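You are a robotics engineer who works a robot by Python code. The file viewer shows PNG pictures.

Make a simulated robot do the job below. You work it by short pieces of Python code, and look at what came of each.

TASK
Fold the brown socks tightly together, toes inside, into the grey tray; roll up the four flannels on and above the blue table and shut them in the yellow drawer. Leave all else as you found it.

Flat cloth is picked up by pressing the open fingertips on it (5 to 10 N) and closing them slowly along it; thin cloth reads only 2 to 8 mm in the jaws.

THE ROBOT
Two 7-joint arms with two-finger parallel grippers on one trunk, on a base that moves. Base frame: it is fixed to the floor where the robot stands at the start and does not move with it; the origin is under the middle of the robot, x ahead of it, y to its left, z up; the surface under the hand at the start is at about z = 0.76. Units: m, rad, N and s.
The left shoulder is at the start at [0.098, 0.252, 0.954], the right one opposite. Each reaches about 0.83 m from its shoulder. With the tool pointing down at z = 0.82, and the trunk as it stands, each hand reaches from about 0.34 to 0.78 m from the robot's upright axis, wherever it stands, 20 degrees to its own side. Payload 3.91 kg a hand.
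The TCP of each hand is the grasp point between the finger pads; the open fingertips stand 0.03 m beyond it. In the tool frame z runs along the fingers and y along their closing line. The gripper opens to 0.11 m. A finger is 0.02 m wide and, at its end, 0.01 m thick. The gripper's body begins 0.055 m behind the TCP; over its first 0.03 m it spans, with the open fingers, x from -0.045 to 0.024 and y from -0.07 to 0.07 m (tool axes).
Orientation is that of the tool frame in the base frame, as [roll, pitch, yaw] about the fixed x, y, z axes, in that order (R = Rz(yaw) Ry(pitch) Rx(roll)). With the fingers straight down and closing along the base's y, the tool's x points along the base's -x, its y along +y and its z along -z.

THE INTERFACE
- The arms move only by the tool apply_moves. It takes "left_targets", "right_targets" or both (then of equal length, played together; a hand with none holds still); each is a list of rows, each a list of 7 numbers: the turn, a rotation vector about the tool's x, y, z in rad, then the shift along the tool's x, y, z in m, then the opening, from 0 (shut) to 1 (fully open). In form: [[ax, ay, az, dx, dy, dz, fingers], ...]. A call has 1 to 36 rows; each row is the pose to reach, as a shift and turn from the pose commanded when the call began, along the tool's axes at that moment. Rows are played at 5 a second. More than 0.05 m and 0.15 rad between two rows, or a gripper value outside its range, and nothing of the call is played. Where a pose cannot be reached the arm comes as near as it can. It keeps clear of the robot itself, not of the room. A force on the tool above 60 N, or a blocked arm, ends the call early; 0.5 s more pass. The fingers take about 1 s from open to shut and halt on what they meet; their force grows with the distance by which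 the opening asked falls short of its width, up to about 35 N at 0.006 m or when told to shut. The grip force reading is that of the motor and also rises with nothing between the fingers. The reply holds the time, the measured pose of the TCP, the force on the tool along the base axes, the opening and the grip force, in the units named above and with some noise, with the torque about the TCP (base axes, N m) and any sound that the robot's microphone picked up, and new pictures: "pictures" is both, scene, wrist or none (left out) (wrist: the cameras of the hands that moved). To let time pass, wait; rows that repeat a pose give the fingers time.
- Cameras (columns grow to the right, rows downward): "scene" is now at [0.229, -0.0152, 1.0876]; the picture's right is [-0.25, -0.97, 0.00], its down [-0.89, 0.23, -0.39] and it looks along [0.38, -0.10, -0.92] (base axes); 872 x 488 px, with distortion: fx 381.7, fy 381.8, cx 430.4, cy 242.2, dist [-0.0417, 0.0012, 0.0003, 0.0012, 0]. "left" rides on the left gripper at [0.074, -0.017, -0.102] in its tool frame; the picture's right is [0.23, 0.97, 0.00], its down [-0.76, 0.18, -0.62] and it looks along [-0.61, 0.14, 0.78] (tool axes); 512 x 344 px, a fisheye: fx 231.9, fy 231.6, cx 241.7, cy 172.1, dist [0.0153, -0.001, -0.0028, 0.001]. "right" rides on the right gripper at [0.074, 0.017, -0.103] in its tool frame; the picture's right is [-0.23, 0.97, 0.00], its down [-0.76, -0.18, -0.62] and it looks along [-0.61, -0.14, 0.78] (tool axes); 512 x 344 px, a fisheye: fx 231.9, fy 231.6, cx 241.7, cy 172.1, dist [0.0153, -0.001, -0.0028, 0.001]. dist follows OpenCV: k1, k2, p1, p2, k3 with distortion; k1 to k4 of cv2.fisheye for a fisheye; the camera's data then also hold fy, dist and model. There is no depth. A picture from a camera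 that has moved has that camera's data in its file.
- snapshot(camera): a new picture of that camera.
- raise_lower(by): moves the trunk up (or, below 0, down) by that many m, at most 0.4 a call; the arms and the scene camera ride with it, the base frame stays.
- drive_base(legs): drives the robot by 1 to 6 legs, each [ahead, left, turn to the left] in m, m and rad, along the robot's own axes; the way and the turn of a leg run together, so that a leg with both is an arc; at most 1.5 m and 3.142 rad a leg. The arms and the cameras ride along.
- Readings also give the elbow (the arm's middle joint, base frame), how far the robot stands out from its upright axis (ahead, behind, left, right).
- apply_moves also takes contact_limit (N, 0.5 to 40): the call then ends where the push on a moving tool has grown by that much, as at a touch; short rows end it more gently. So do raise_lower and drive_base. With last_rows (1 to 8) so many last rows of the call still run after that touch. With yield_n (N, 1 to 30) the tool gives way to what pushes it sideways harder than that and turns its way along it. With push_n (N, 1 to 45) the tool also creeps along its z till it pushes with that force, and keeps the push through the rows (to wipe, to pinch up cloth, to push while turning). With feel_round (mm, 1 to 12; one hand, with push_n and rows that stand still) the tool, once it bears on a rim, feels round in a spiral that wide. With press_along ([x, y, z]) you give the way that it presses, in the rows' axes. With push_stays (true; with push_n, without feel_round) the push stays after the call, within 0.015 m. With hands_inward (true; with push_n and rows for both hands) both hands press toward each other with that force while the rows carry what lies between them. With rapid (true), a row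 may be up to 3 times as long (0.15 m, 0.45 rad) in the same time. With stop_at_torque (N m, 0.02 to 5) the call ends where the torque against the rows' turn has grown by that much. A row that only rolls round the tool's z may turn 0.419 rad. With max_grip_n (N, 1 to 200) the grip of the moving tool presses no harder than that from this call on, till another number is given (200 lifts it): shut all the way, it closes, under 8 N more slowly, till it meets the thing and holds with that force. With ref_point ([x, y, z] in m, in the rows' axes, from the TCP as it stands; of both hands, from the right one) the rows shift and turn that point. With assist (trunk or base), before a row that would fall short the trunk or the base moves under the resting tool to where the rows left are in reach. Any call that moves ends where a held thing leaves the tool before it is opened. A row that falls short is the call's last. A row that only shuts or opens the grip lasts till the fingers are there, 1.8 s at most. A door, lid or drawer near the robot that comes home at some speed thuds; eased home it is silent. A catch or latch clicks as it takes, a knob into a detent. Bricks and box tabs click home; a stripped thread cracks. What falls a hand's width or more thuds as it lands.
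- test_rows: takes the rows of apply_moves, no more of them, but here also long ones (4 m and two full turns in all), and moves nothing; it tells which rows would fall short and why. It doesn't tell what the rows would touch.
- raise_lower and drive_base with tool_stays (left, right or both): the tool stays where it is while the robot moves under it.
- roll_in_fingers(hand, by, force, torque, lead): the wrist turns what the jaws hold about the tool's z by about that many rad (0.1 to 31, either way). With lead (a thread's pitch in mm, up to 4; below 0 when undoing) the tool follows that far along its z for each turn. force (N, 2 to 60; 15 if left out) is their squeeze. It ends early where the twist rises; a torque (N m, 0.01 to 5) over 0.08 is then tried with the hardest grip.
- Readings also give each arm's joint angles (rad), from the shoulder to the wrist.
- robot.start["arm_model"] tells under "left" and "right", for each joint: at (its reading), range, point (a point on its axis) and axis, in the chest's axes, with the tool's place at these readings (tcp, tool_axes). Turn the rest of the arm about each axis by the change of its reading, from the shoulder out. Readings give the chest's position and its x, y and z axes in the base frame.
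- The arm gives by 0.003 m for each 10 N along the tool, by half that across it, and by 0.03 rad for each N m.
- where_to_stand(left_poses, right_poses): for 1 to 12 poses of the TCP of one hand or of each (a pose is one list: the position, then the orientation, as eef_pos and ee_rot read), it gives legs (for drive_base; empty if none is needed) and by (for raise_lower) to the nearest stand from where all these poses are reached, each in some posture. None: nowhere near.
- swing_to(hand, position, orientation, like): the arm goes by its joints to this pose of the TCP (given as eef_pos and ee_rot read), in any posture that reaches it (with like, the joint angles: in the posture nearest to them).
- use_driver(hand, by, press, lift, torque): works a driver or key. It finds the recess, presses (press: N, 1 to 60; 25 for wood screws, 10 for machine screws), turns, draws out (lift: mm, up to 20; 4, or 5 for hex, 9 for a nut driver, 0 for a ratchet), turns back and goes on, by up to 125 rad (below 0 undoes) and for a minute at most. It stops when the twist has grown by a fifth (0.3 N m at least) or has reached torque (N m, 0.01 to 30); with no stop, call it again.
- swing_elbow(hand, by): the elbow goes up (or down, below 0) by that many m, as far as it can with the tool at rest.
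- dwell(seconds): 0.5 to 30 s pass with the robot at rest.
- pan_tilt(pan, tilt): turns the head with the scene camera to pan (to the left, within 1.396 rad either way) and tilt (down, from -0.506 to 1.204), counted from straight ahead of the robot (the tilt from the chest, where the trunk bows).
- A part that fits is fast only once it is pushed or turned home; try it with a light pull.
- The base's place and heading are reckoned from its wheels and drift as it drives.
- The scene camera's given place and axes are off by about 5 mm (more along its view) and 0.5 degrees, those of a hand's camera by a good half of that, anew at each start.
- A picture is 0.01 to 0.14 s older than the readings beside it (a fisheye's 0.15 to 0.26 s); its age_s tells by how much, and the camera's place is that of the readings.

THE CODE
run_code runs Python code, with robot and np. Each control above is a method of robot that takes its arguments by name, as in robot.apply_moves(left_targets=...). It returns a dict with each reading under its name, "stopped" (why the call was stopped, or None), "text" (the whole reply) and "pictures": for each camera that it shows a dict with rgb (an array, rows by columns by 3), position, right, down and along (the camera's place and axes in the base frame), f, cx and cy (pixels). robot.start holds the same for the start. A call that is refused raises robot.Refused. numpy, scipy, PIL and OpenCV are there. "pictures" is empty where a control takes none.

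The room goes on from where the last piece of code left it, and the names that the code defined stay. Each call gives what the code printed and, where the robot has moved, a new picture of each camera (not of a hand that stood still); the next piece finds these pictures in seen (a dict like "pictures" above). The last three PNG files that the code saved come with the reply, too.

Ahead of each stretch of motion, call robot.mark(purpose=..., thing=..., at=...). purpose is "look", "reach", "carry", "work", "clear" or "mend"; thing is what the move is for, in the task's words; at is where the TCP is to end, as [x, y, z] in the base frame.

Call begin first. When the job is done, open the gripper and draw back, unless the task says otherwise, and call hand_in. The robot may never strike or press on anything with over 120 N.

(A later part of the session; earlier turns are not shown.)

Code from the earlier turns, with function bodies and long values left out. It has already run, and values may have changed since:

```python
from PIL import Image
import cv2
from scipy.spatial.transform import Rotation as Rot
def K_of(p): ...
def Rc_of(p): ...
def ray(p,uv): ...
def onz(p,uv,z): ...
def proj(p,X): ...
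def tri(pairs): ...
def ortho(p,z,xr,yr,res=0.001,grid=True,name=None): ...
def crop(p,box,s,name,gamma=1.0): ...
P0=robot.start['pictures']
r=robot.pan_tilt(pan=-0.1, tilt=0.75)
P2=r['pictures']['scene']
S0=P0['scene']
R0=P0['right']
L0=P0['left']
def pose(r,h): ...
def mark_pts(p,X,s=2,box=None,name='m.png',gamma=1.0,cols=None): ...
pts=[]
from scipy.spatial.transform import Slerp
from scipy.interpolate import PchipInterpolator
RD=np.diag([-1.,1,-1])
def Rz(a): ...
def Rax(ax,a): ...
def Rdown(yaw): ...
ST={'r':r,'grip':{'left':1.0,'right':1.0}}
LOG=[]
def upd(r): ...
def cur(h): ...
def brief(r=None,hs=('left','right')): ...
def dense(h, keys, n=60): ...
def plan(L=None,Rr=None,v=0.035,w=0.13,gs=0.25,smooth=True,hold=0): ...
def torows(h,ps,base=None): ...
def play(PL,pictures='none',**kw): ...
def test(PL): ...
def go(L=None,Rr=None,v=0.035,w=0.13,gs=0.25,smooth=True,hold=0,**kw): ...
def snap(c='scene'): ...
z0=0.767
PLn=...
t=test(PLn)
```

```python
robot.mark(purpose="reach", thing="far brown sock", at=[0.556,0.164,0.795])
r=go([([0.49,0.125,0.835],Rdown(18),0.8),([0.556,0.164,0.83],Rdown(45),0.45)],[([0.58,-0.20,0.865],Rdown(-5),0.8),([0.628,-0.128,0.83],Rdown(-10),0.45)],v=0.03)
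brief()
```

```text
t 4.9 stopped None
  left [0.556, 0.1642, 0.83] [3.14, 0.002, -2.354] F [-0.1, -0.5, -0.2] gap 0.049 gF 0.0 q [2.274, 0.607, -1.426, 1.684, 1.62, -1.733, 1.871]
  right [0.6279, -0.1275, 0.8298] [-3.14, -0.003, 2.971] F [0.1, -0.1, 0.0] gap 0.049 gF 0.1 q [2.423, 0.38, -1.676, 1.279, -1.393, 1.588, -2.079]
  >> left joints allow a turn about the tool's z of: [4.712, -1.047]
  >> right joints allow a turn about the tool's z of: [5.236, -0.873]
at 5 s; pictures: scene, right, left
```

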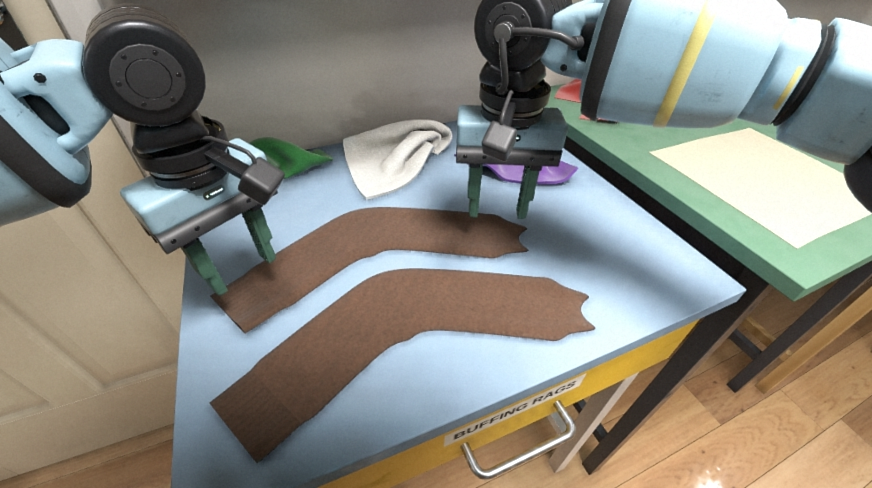

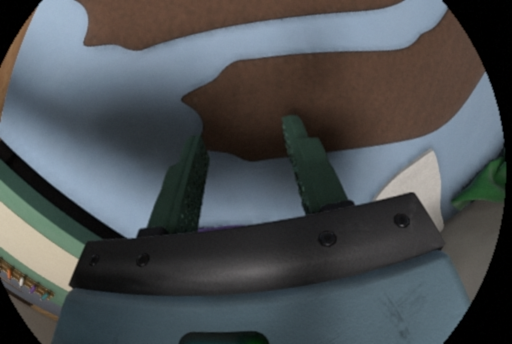

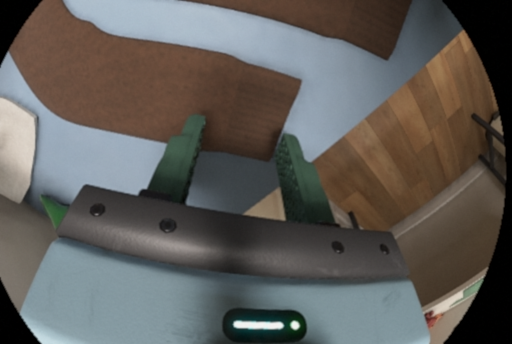

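```python
A=seen
print('cuff corners',tri([(A['scene'],(245,332)),(A['left'],(301,80))]),tri([(A['scene'],(212,296)),(A['left'],(270,161))]))
print('near cuff',tri([(A['scene'],(210,403)),(A['left'],(388,60)),(L0,(351,127))]))
print('toe',tri([(A['scene'],(528,250)),(A['right'],(181,99))]),tri([(R0,(288,64)),(A['right'],(85,44))]))
ims=[ortho(A[c],0.767,(0.35,0.78),(-0.26,0.27),res=0.001) for c in('scene','left','right')]
Image.fromarray(np.hstack(ims)).save('o1.png')
```

```text
cuff corners (array([0.5034, 0.1624, 0.775 ]), [array([2.3, 0. ]), array([2. , 2.6])]) (array([0.5565, 0.2137, 0.7749]), [array([2. , 0.7]), array([1. , 2.4])])
near cuff (array([0.4293, 0.1805, 0.7664]), [array([2.7, 1.9]), array([1. , 1.5]), array([0.9, 2.9])])
toe (array([ 0.5936, -0.1652,  0.7762]), [array([-3.1,  0.8]), array([-4.9,  2.3])]) (array([ 0.5152, -0.2129,  0.7658]), [array([-0.1,  0.1]), array([ 0. , -0.2])])
at 5 s; pictures: o1.png
```

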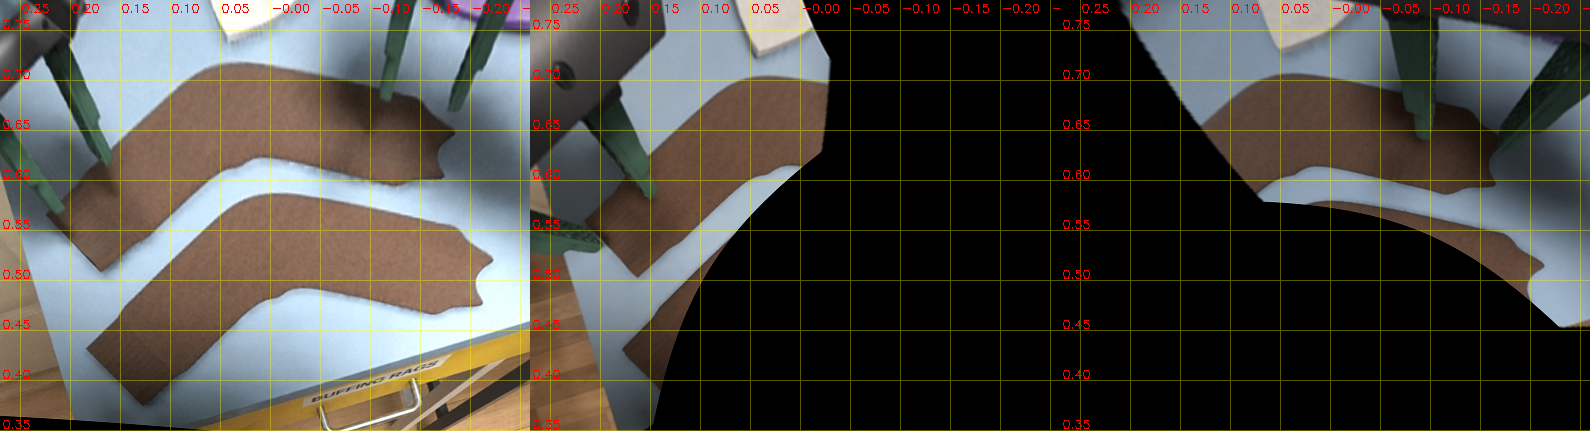

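```python
r=go([([0.560,0.160,0.803],None,None)],[([0.627,-0.117,0.803],Rdown(-10),None)],v=0.02)
r=go([([0.560,0.160,0.780],None,None)],[([0.627,-0.117,0.780],None,None)],v=0.003,contact_limit=4)
brief()
```

```text
t 7.6 stopped stopped in row 8 (left hand): the force on the tool changed by as much as was asked; the commanded pose now lies on the row's line, as far along as the tool got
  left [0.5596, 0.1595, 0.7912] [3.14, 0.003, -2.356] F [0.1, 0.1, 1.1] gap 0.049 gF 0.0 q [2.206, 0.599, -1.449, 1.682, 1.553, -1.679, 1.868]
  right [0.6267, -0.1178, 0.7902] [3.14, 0.007, 2.96] F [0.5, -0.1, 1.4] gap 0.049 gF 0.0 q [2.361, 0.37, -1.695, 1.306, -1.443, 1.52, -2.037]
  >> left joints allow a turn about the tool's z of: [4.712, -1.047]
  >> right joints allow a turn about the tool's z of: [5.061, -0.873]
  >> stopped in row 8 (left hand): the force on the tool changed by as much as was asked; the commanded pose now lies on the row's line, as far along as the tool got
at 8 s; pictures: scene, right, left
```

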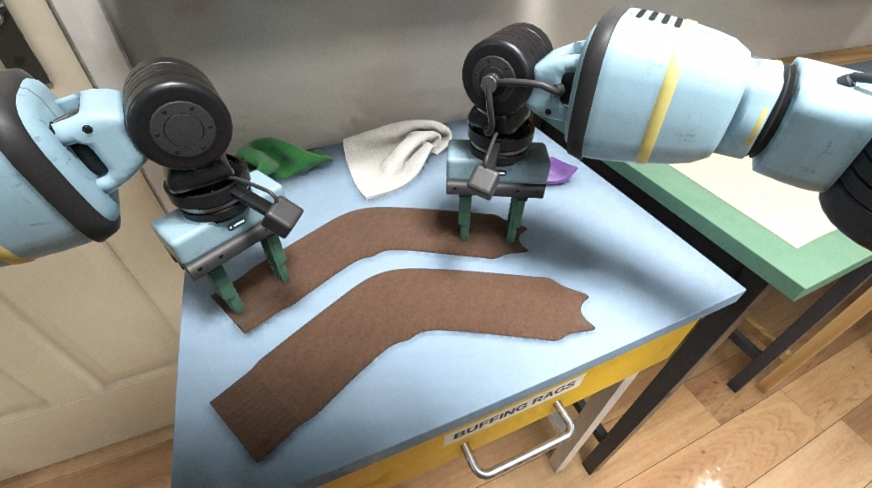

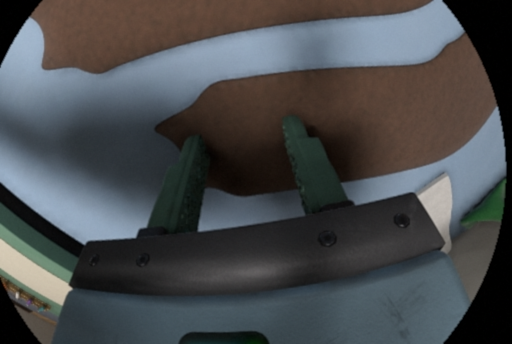

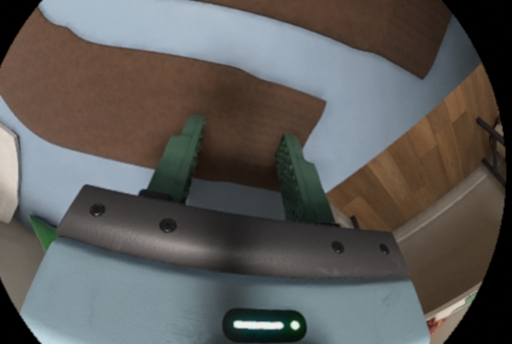

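```python
def still(h,gl): return [[0,0,0,0,0,0,float(g)] for g in gl]
def pinch(hs,push=6,n=8,pre=3,to=0.0,**kw):
    a={h+'_targets':still(h,[ST['grip'][h]]*pre+list(np.linspace(ST['grip'][h],to,n+1)[1:])+[to]) for h in hs}
    r=upd(robot.apply_moves(**a,push_n=push,**kw))
    for h in hs: ST['grip'][h]=to
    return r
r=pinch(['left','right'])
brief()
```

```text
t 12.2 stopped None
  left [0.5593, 0.1591, 0.7907] [-3.136, 0.003, -2.361] F [0.6, -2.1, 4.8] gap 0.0039 gF 34.9 q [2.201, 0.6, -1.443, 1.686, 1.548, -1.676, 1.862]
  right [0.6267, -0.1162, 0.7894] [3.136, 0.003, 2.965] F [-1.3, 1.7, 7.1] gap 0.0031 gF 34.9 q [2.356, 0.367, -1.691, 1.299, -1.445, 1.52, -2.042]
  >> left joints allow a turn about the tool's z of: [4.712, -1.047]
  >> right joints allow a turn about the tool's z of: [5.061, -0.873]
at 12 s; pictures: scene, right, left
```

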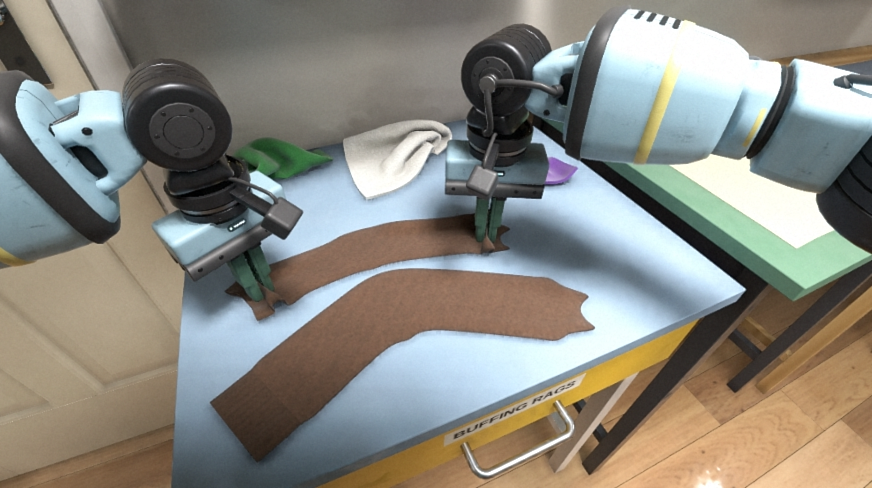

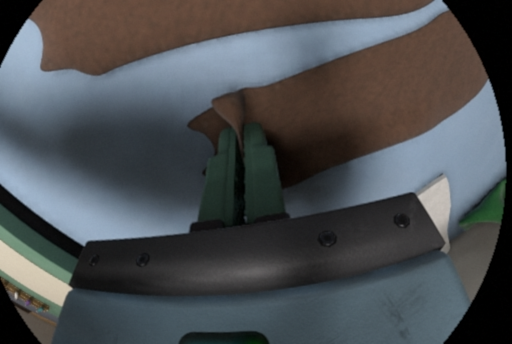

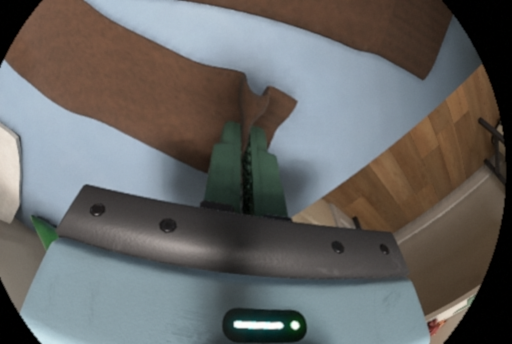

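```python
dS=np.array([-0.127,-0.038,0])
gL=np.array([0.560,0.160,0]);gR=np.array([0.627,-0.117,0])
inL=np.array([0.707,-0.707,0]);inR=np.array([0.174,0.985,0]);Z=np.array([0,0,1.])
tL=gL+dS;tR=gR+dS
robot.mark(purpose="carry", thing="far brown sock", at=list(tL+Z*0.797))
back=-dS/np.linalg.norm(dS)
r=go([(gL+inL*0.004+Z*0.825+dS*0.1,None,0),(tL+inL*0.004+back*0.05+Z*0.825,None,0),(tL+inL*0.008+back*0.028+Z*0.802,None,0),(tL+inL*0.021+Z*0.798,None,0)],
     [(gR+inR*0.004+Z*0.825+dS*0.1,None,0),(tR+inR*0.004+back*0.05+Z*0.825,None,0),(tR+inR*0.008+back*0.028+Z*0.802,None,0),(tR+inR*0.021+Z*0.797,None,0)],v=0.014)
brief()
A=snap();ortho(A,0.767,(0.35,0.78),(-0.30,0.27),res=0.0007,name='o1.png')
```

```text
t 15.3 stopped None
  left [0.4482, 0.1075, 0.7952] [3.141, 0.003, -2.36] F [0.2, 0.0, 0.6] gap 0.0039 gF 35.3 q [2.194, 0.576, -1.429, 2.065, 1.593, -1.695, 2.269]
  right [0.5045, -0.1356, 0.7952] [3.141, 0.003, 2.962] F [1.3, -0.5, 4.1] gap 0.0031 gF 34.4 q [2.4, 0.614, -1.682, 1.892, -1.454, 1.513, -1.695]
  >> left joints allow a turn about the tool's z of: [5.236, -0.698]
  >> right joints allow a turn about the tool's z of: [4.712, -1.222]
at 15 s; pictures: scene, right, left, o1.png
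```

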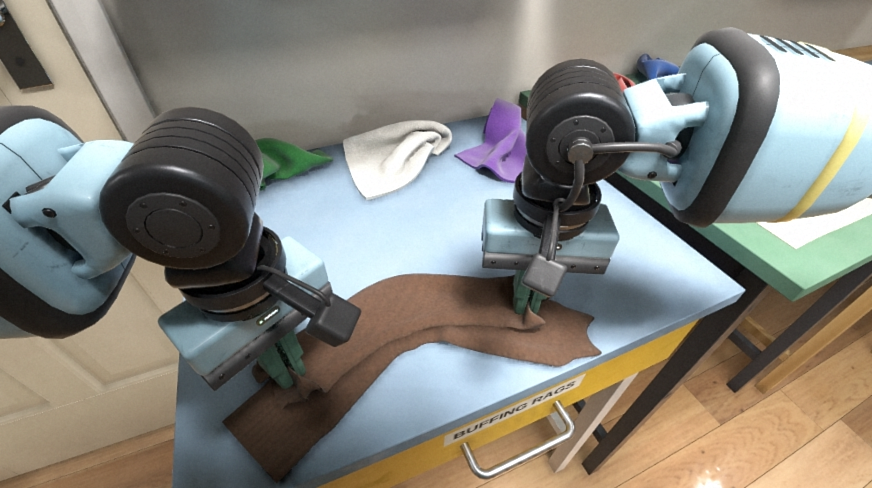

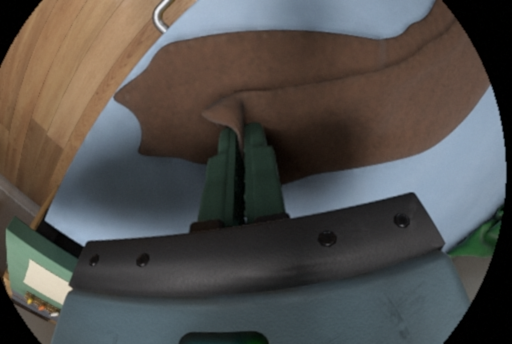

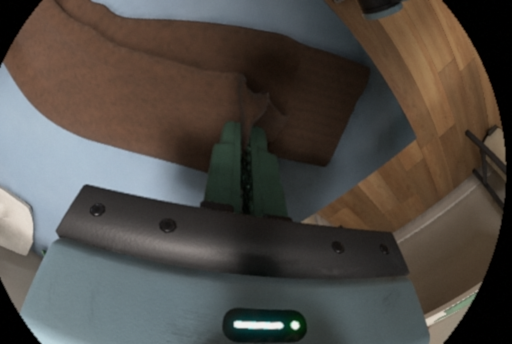

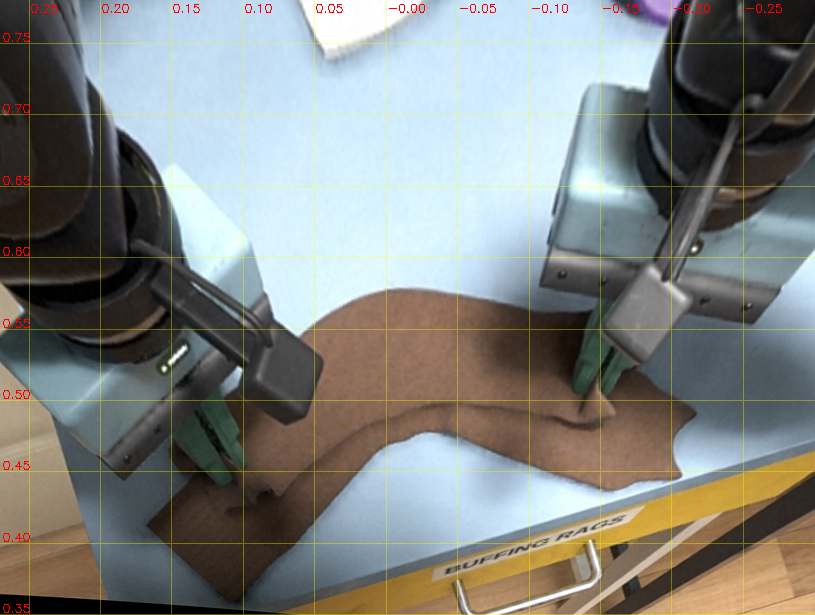

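```python
pL,_=cur('left');pR,_=cur('right')
sL=np.array([-0.019,-0.018,0]);sR=np.array([-0.029,0.005,0])
robot.mark(purpose="mend", thing="far brown sock", at=list(pL+sL))
r=go([(pL+Z*0.022-inL*0.003,None,0),(pL+sL+Z*0.024-inL*0.005,None,0),(pL+sL+Z*0.004,None,0)],
     [(pR+Z*0.022-inR*0.003,None,0),(pR+sR+Z*0.024-inR*0.005,None,0),(pR+sR+Z*0.004,None,0)],v=0.01)
brief()
A=snap();ortho(A,0.767,(0.35,0.78),(-0.30,0.27),res=0.0007,name='o1.png')
```

```text
t 17.5 stopped None
  left [0.4298, 0.0891, 0.7999] [3.141, 0.005, -2.361] F [-0.1, 0.1, 1.4] gap 0.0039 gF 34.8 q [2.213, 0.527, -1.433, 2.1, 1.613, -1.693, 2.354]
  right [0.4752, -0.1303, 0.7977] [3.141, 0.002, 2.962] F [0.2, -0.1, 0.2] gap 0.0031 gF 34.2 q [2.417, 0.628, -1.682, 1.997, -1.442, 1.508, -1.607]
  >> left joints allow a turn about the tool's z of: [5.236, -0.698]
  >> right joints allow a turn about the tool's z of: [4.712, -1.396]
at 17 s; pictures: scene, right, left, o1.png
```

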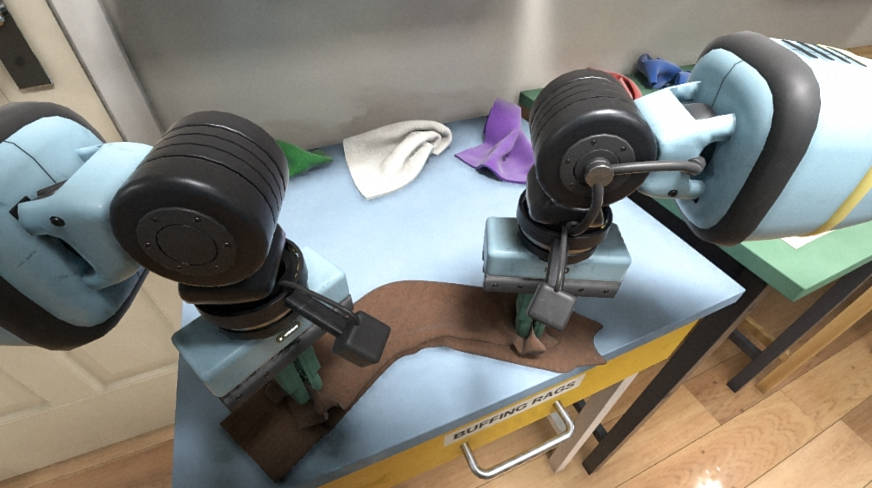

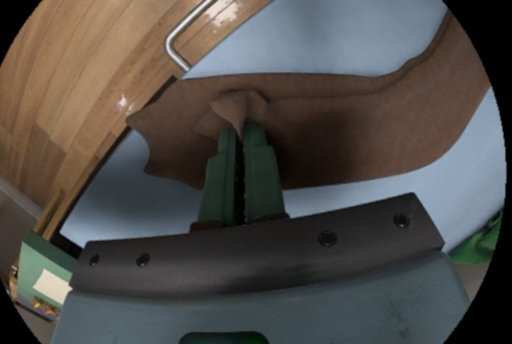

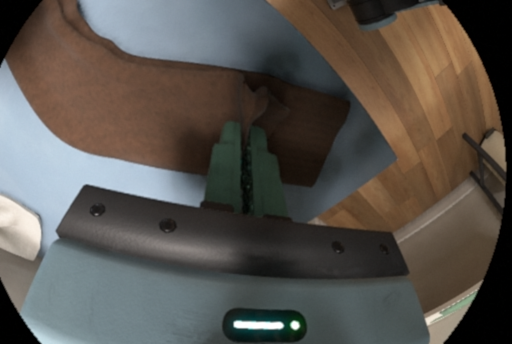

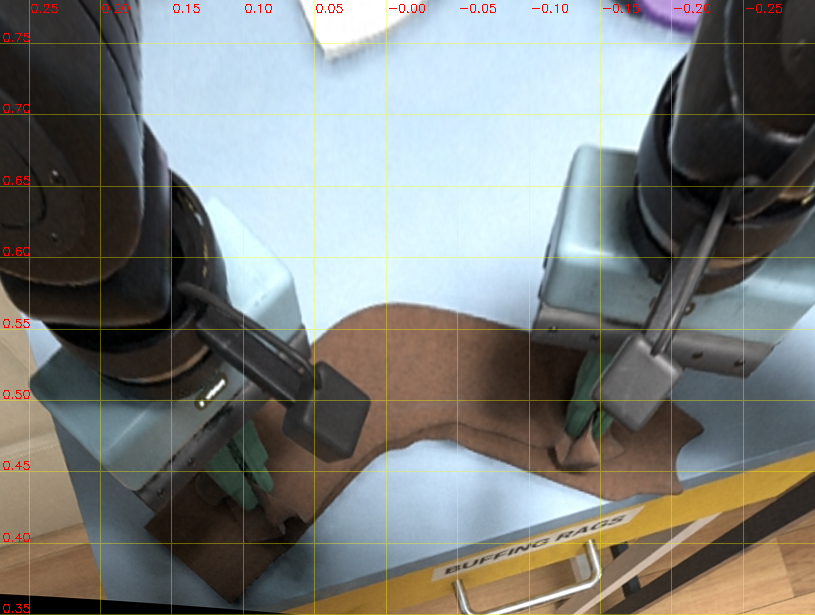

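```python
pL,_=cur('left');pR,_=cur('right')
robot.mark(purpose="clear", thing="far brown sock", at=list(pL-inL*0.04+Z*0.04))
r=go([(pL-inL*0.025,None,0.45),(pL-inL*0.04+Z*0.04,None,0.5)],
     [(pR-inR*0.025,None,0.45),(pR-inR*0.04+Z*0.04,None,0.5)],v=0.015,gs=0.12)
brief()
A=snap();ortho(A,0.767,(0.35,0.78),(-0.30,0.27),res=0.0007,name='o1.png')
```

```text
t 19.5 stopped None
  left [0.4016, 0.1171, 0.8396] [3.138, 0.0, -2.352] F [0.0, 0.1, 0.0] gap 0.0538 gF 0.1 q [2.269, 0.613, -1.351, 2.211, 1.738, -1.747, 2.405]
  right [0.4681, -0.1693, 0.8381] [3.138, 0.002, 2.962] F [0.6, -0.1, -0.2] gap 0.0546 gF 0.1 q [2.475, 0.75, -1.623, 2.044, -1.368, 1.587, -1.67]
  >> left joints allow a turn about the tool's z of: [5.411, -0.524]
  >> right joints allow a turn about the tool's z of: [4.712, -1.222]
at 20 s; pictures: scene, right, left, o1.png
```

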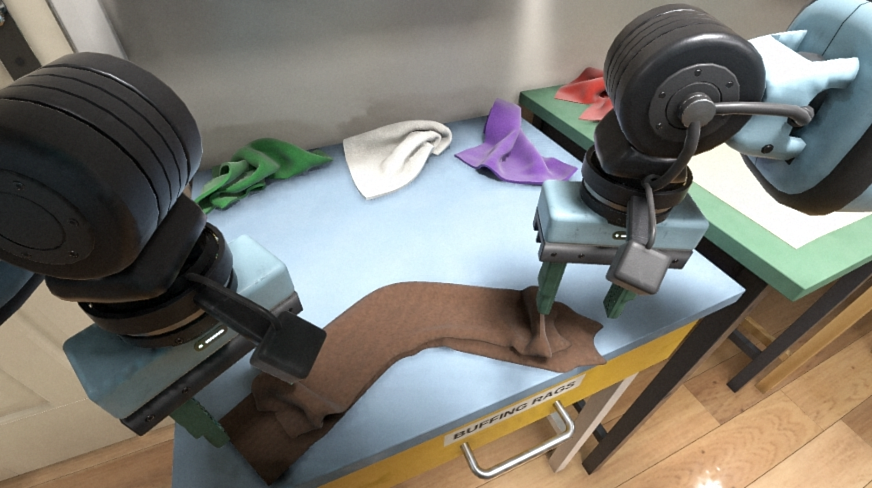

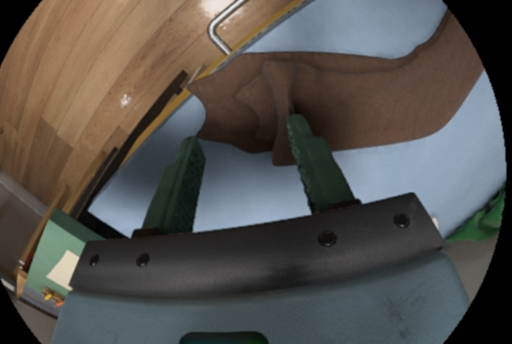

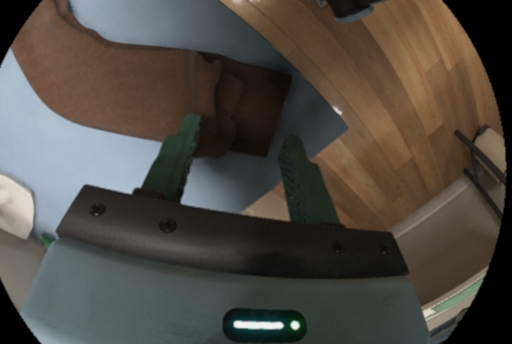

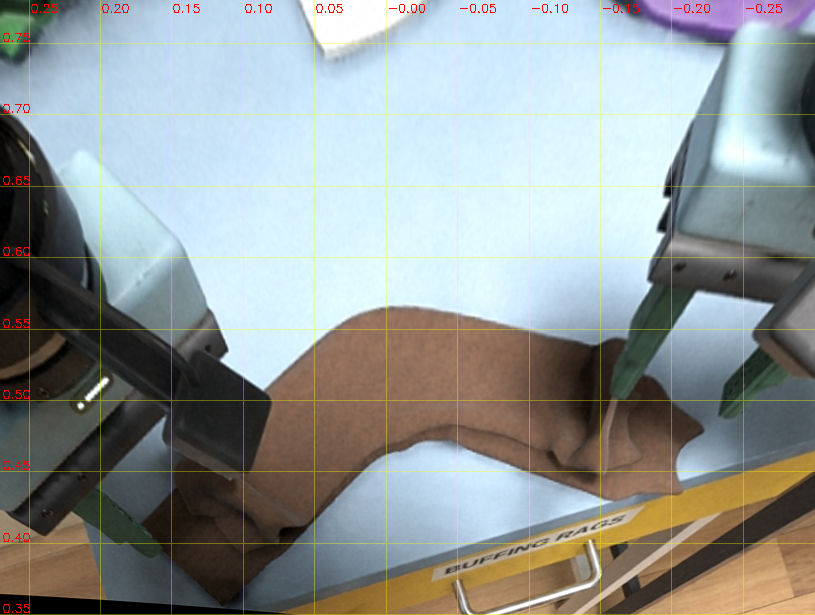

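```python
B=dict(seen)
crop(B['scene'],(470,260,630,390),7,'c1.png',0.8)
crop(B['right'],(160,30,360,190),6,'c2.png',0.6)
crop(B['left'],(140,20,340,180),6,'c3.png',0.55)
```

```text
at 20 s; pictures: c1.png, c2.png, c3.png
```

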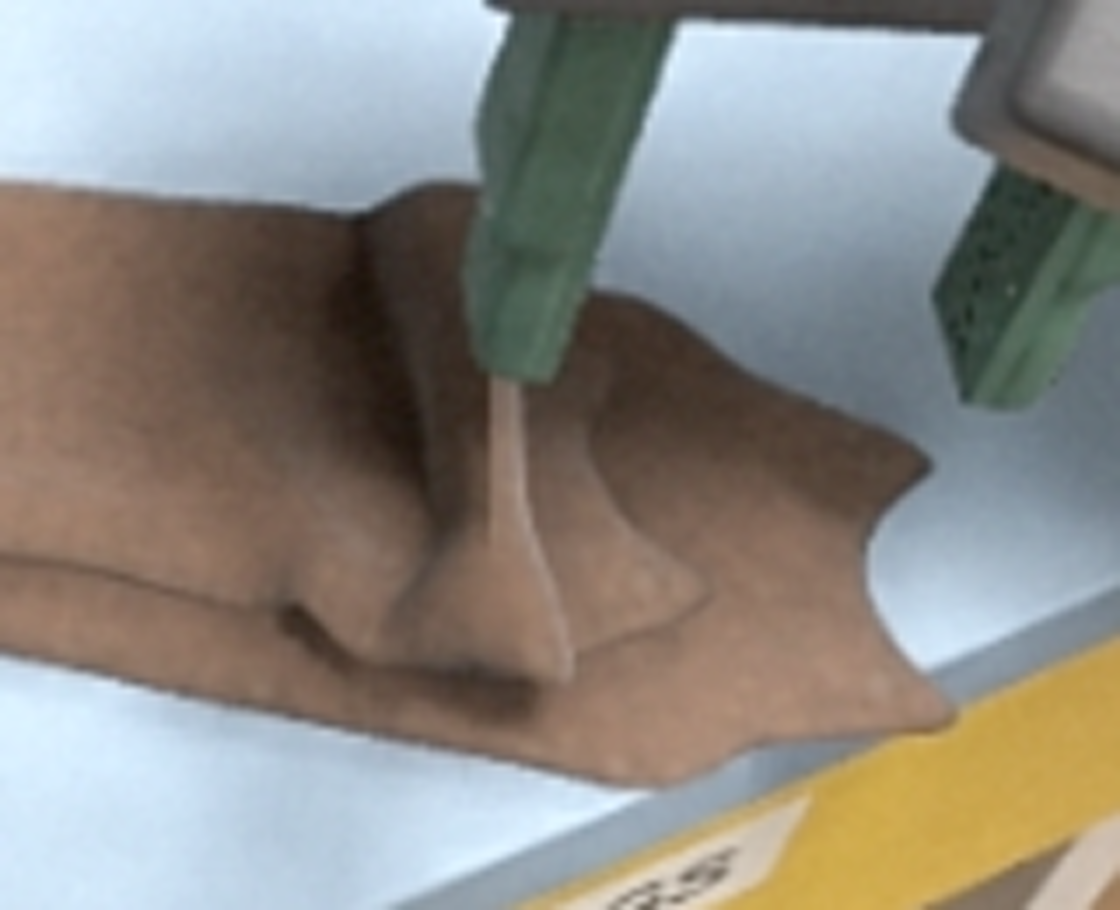

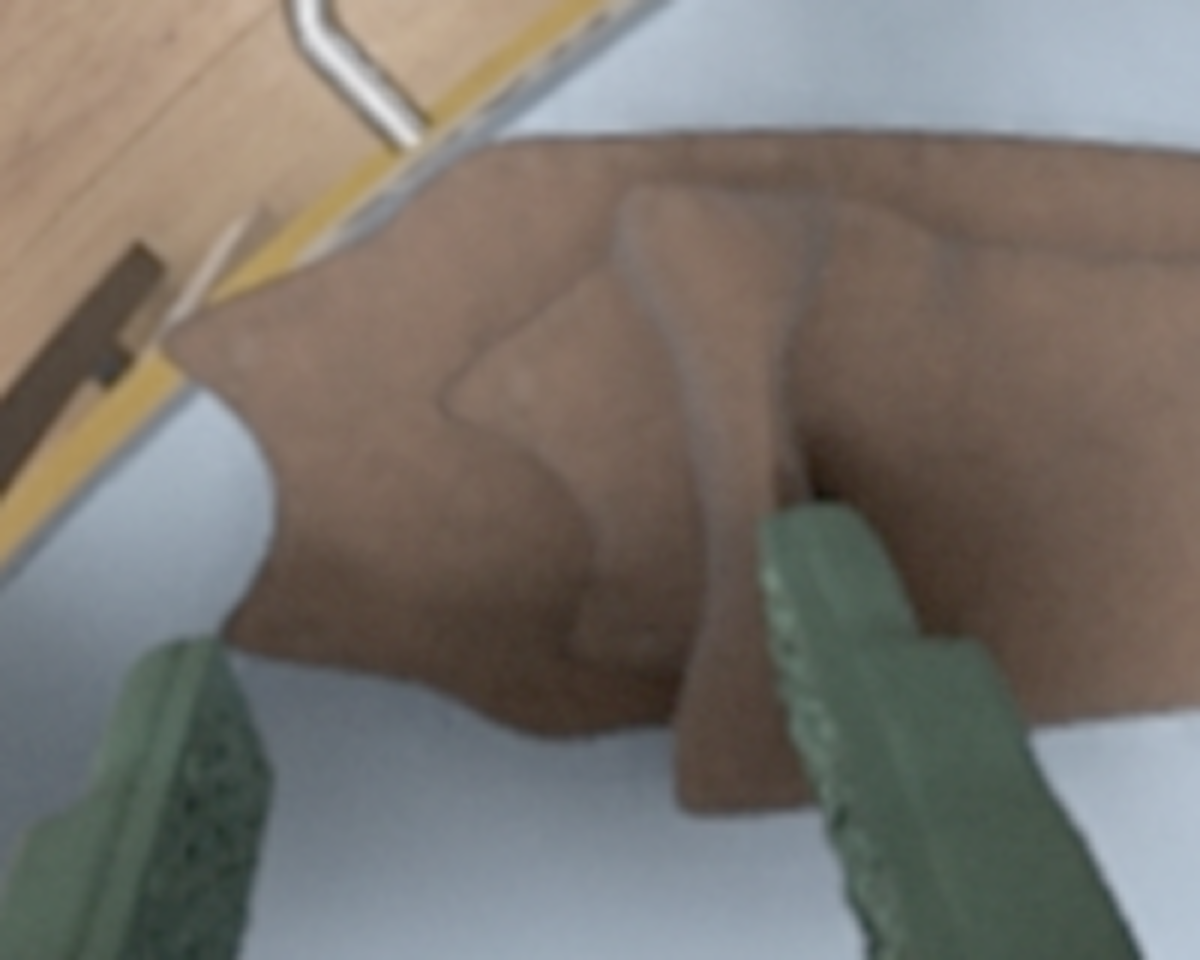

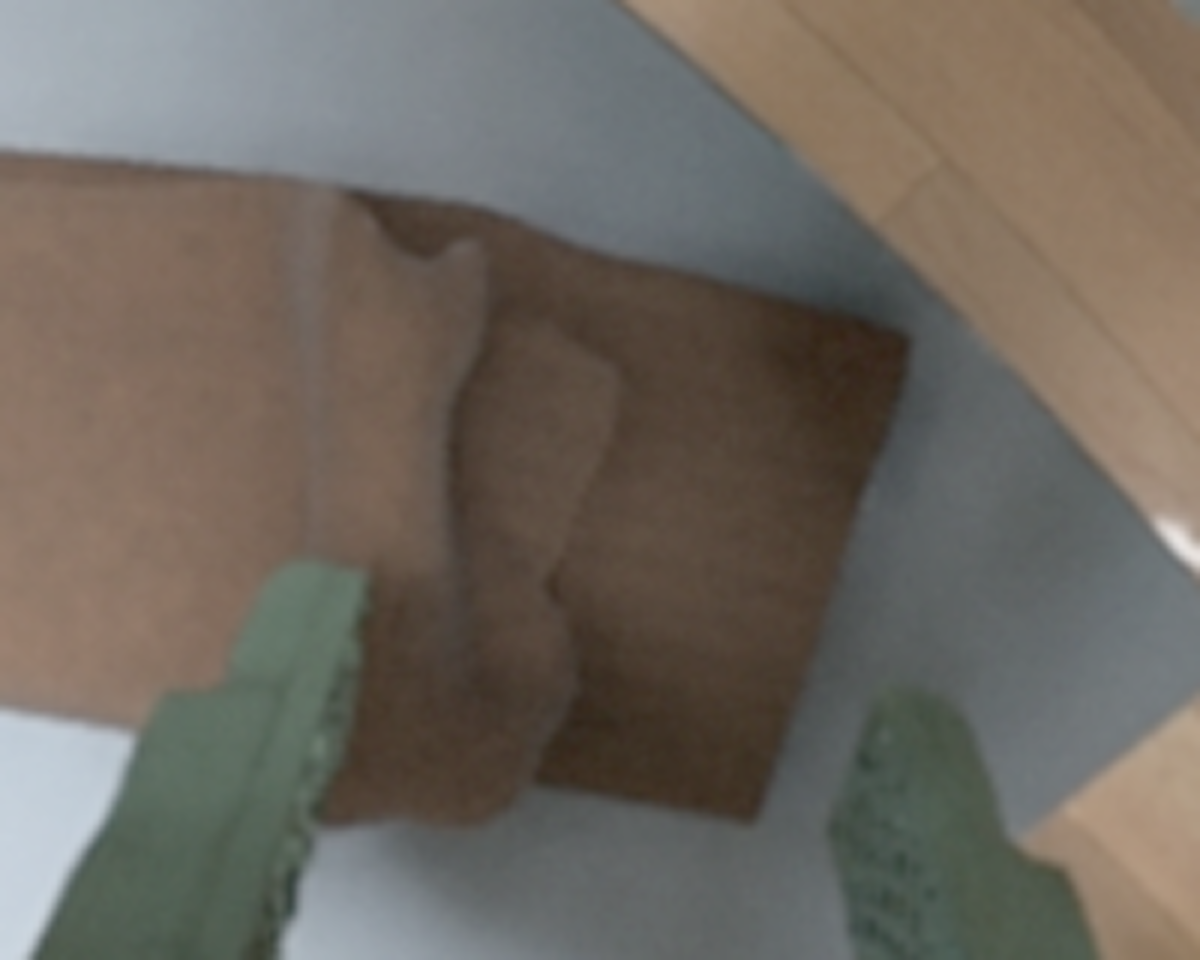

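```python
print('R tail concave',onz(B['right'],[(260,118),(234,96)],0.770),'crest',onz(B['right'],[(283,110)],0.79),'inner base',onz(B['right'],[(296,110)],0.77),'lower concave',onz(B['right'],[(206,115)],0.766))
print('crest tri',tri([(B['right'],(283,90)),(B['scene'],(543,334))]))
print('L tail',onz(B['left'],[(232,118),(243,82)],0.770),'crest',onz(B['left'],[(215,100)],0.785),'inner base',onz(B['left'],[(192,60),(192,100)],0.775),'lower cuff',onz(B['left'],[(291,76),(266,157)],0.766))
i1=ortho(B['left'],0.77,(0.33,0.53),(0.0,0.2),res=0.0003);i2=ortho(B['right'],0.77,(0.38,0.58),(-0.24,-0.04),res=0.0003)
Image.fromarray((255*(np.hstack([i1,i2])/255.)**0.6).astype(np.uint8)).save('o1.png')
```

```text
R tail concave [[ 0.4784 -0.1575  0.77  ]
 [ 0.4527 -0.169   0.77  ]] crest [[ 0.4694 -0.138   0.79  ]] inner base [[ 0.4827 -0.1278  0.77  ]] lower concave [[ 0.4597 -0.1977  0.766 ]]
crest tri (array([ 0.4463, -0.1341,  0.8136]), [array([0.2, 0.1]), array([0.1, 0.1])])
L tail [[0.4112 0.1191 0.77  ]
 [0.3875 0.0977 0.77  ]] crest [[0.4094 0.0947 0.785 ]] inner base [[0.4084 0.062  0.775 ]
 [0.4273 0.0874 0.775 ]] lower cuff [[0.3534 0.1132 0.766 ]
 [0.4072 0.1708 0.766 ]]
at 20 s; pictures: o1.png
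```

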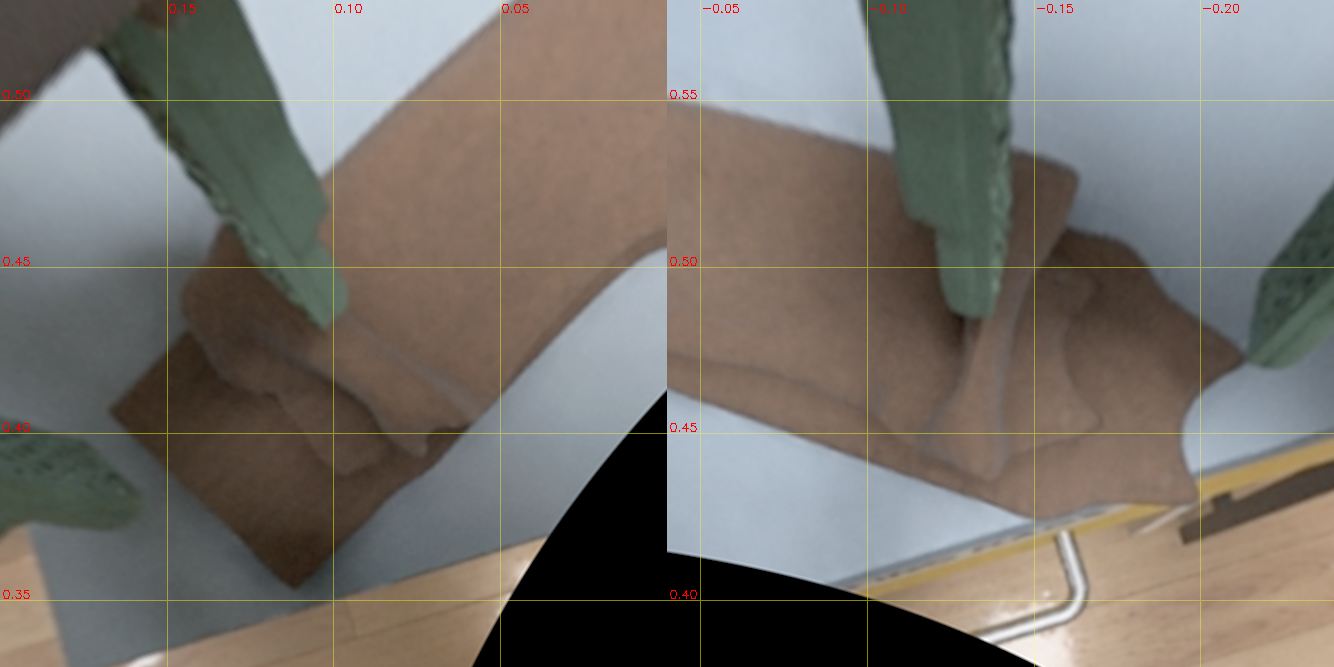

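```python
cL=np.array([0.4235,0.0965,0]);cR=np.array([0.478,-0.1335,0])
robot.mark(purpose="work", thing="upper brown sock", at=list(cL+Z*0.793))
r=go([(cL+Z*0.825,Rdown(45),0.34),(cL+Z*0.797,None,None)],[(cR+Z*0.825,Rdown(-10),0.28),(cR+Z*0.796,None,None)],v=0.014,gs=0.1)
n=7
rowsL=[[0,0,0,0,0,0,0.34]]*4+[[0,0,0,0,0.020*k/n,0,0.34+0.04/0.11*k/n] for k in range(1,n+1)]
rowsR=[[0,0,0,0,0,0,0.28]]*4+[[0,0,0,0,-0.021*k/n,0,0.28+0.042/0.11*k/n] for k in range(1,n+1)]
print(cur('left')[1][:,1],cur('right')[1][:,1])
r=upd(robot.apply_moves(left_targets=rowsL,right_targets=rowsR,push_n=4))
ST['grip']={'left':rowsL[-1][-1],'right':rowsR[-1][-1]}
brief()
```

```text
[-0.7044  0.7098 -0.0036] [0.1708 0.9853 0.0004]
t 24.3 stopped None
  left [0.409, 0.1105, 0.7924] [-3.133, 0.003, -2.36] F [0.7, -0.8, 2.6] gap 0.0773 gF 0.0 q [2.194, 0.607, -1.429, 2.213, 1.602, -1.682, 2.386]
  right [0.4747, -0.1537, 0.7924] [3.14, 0.002, 2.97] F [1.0, 0.7, 4.3] gap 0.0731 gF 0.5 q [2.402, 0.7, -1.677, 2.028, -1.461, 1.513, -1.653]
  >> left joints allow a turn about the tool's z of: [5.236, -0.524]
  >> right joints allow a turn about the tool's z of: [4.712, -1.222]
at 24 s; pictures: scene, right, left
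```

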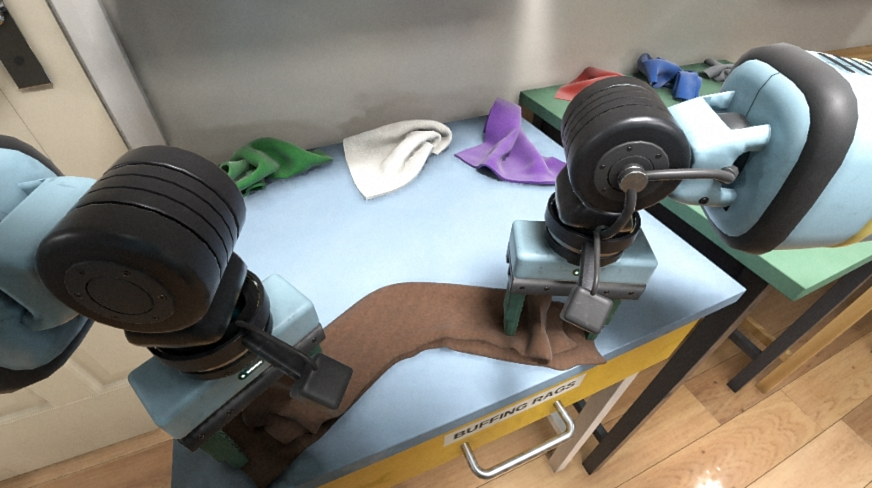

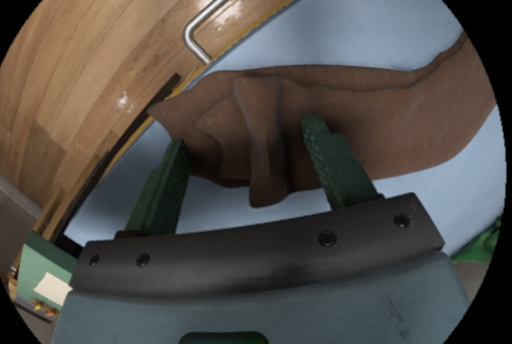

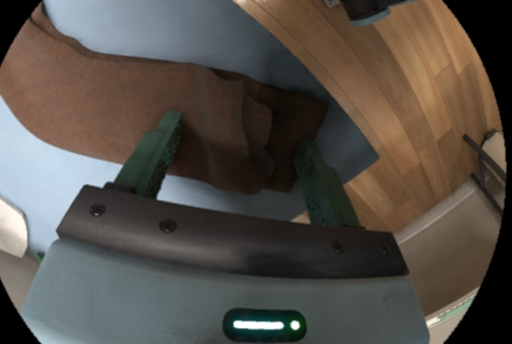

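```python
robot.mark(purpose="reach", thing="toes of both brown socks", at=[0.481,-0.12,0.792])
g0=ST['grip']['right'];n=9
rowsR=[[0,0,0,0,0,0,g0]]*2+[[0,0,0,0,0.030*k/n,0,g0*(1-k/n)] for k in range(1,n+1)]+[[0,0,0,0,0.030,0,0]]
r=upd(robot.apply_moves(right_targets=rowsR,push_n=6));ST['grip']['right']=0
brief()
A=snap();crop(A,(400,240,640,400),5,'c1.png',0.8)
```

```text
t 26.9 stopped None
  left [0.4088, 0.1106, 0.7924] [-3.133, 0.003, -2.36] F [0.6, -0.5, 2.7] gap 0.0773 gF 0.1 q [2.194, 0.607, -1.429, 2.213, 1.604, -1.682, 2.386]
  right [0.48, -0.1263, 0.792] [3.14, 0.0, 2.967] F [0.6, -1.4, 6.3] gap 0.0073 gF 4.9 q [2.391, 0.614, -1.667, 1.974, -1.457, 1.513, -1.616]
  >> right joints allow a turn about the tool's z of: [4.712, -1.396]
at 27 s; pictures: scene, right, c1.png
```

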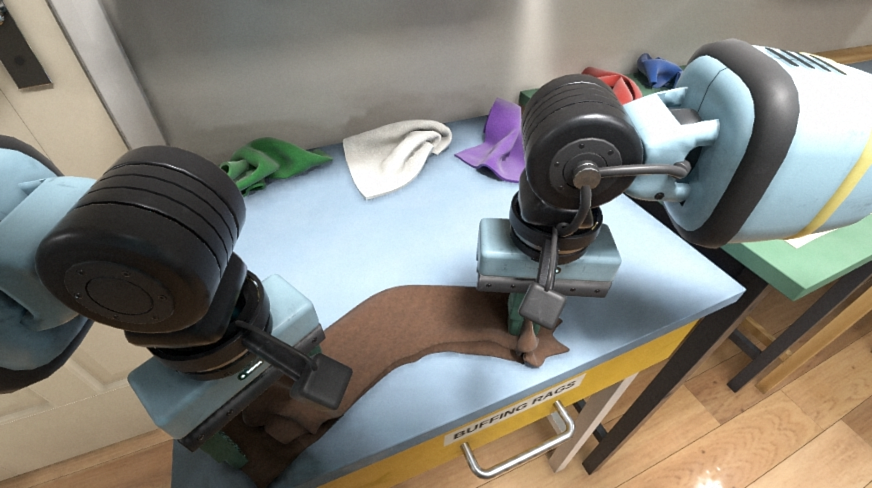

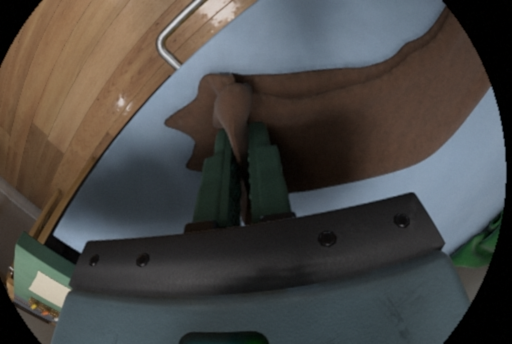

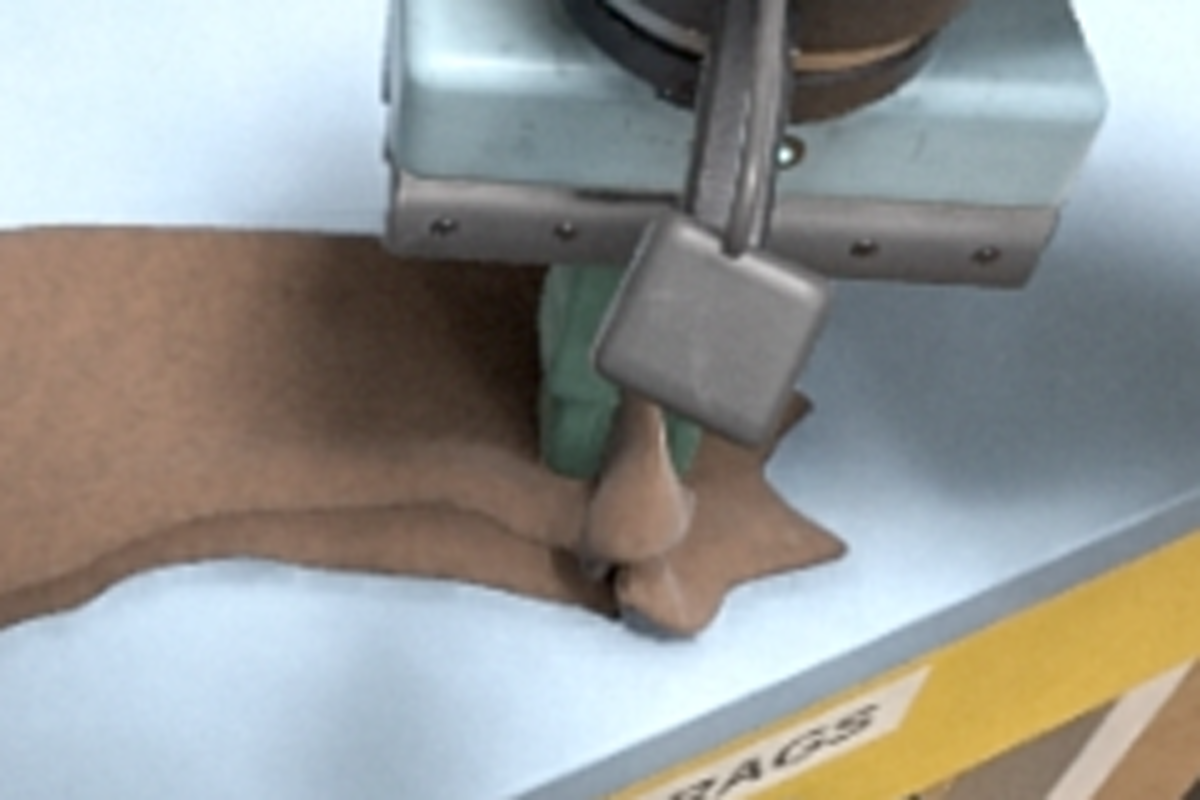

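```python
TIP=0.026
def tipk(t,R,g=None): return (np.array(t,float)-R[:,2]*TIP,R,g)
def tip(h): p,R=cur(h); return p+R[:,2]*TIP
def lean(R,d,a):  # top of the hand goes toward horizontal direction d
    return Rax(np.cross(Z,d),a)@R
t0=tip('right');t0[2]=0;d=np.array([0.22,0.975,0]);Rb=Rdown(-11)
pL,RL=cur('left')
KR=[tipk(t0+d*0.003+Z*0.780,lean(Rb,d,2),0),tipk(t0+d*0.018+Z*0.803,lean(Rb,d,10),0),tipk(t0+d*0.045+Z*0.812,lean(Rb,d,22),0),tipk(t0+d*0.072+Z*0.803,lean(Rb,d,33),0),tipk(t0+d*0.088+Z*0.786,lean(Rb,d,38),0)]
KL=[(pL+Z*0.025,None,None),([0.42,0.15,0.86],Rdown(40),None),([0.44,0.22,0.88],Rdown(32),None),([0.45,0.27,0.88],Rdown(25),None),([0.455,0.29,0.88],Rdown(22),None)]
PLn=plan(KL,KR,v=0.025,w=0.07);test(PLn)
robot.mark(purpose="work", thing="toes of both brown socks", at=list(KR[-1][0]))
r=play(PLn);brief()
A=snap();crop(A,(300,220,620,420),4,'c1.png',0.8)
```

```text
test(12 rows): every row is in reach
t 31.1 stopped None
  left [0.4562, 0.2897, 0.8793] [3.14, -0.009, -2.754] F [0.0, -0.4, 0.1] gap 0.0776 gF 0.1 q [2.334, 1.063, -1.318, 2.066, 1.787, -1.845, 1.426]
  right [0.5022, -0.0237, 0.8039] [-2.48, -0.016, 2.944] F [0.8, 0.1, 0.0] gap 0.005 gF 35.0 q [2.546, -0.129, -2.004, 1.278, -1.175, 1.894, -1.688]
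  >> left joints allow a turn about the tool's z of: [4.363, -1.571]
  >> right joints allow a turn about the tool's z of: [1.222, -1.222]
at 31 s; pictures: scene, right, left, c1.png
```

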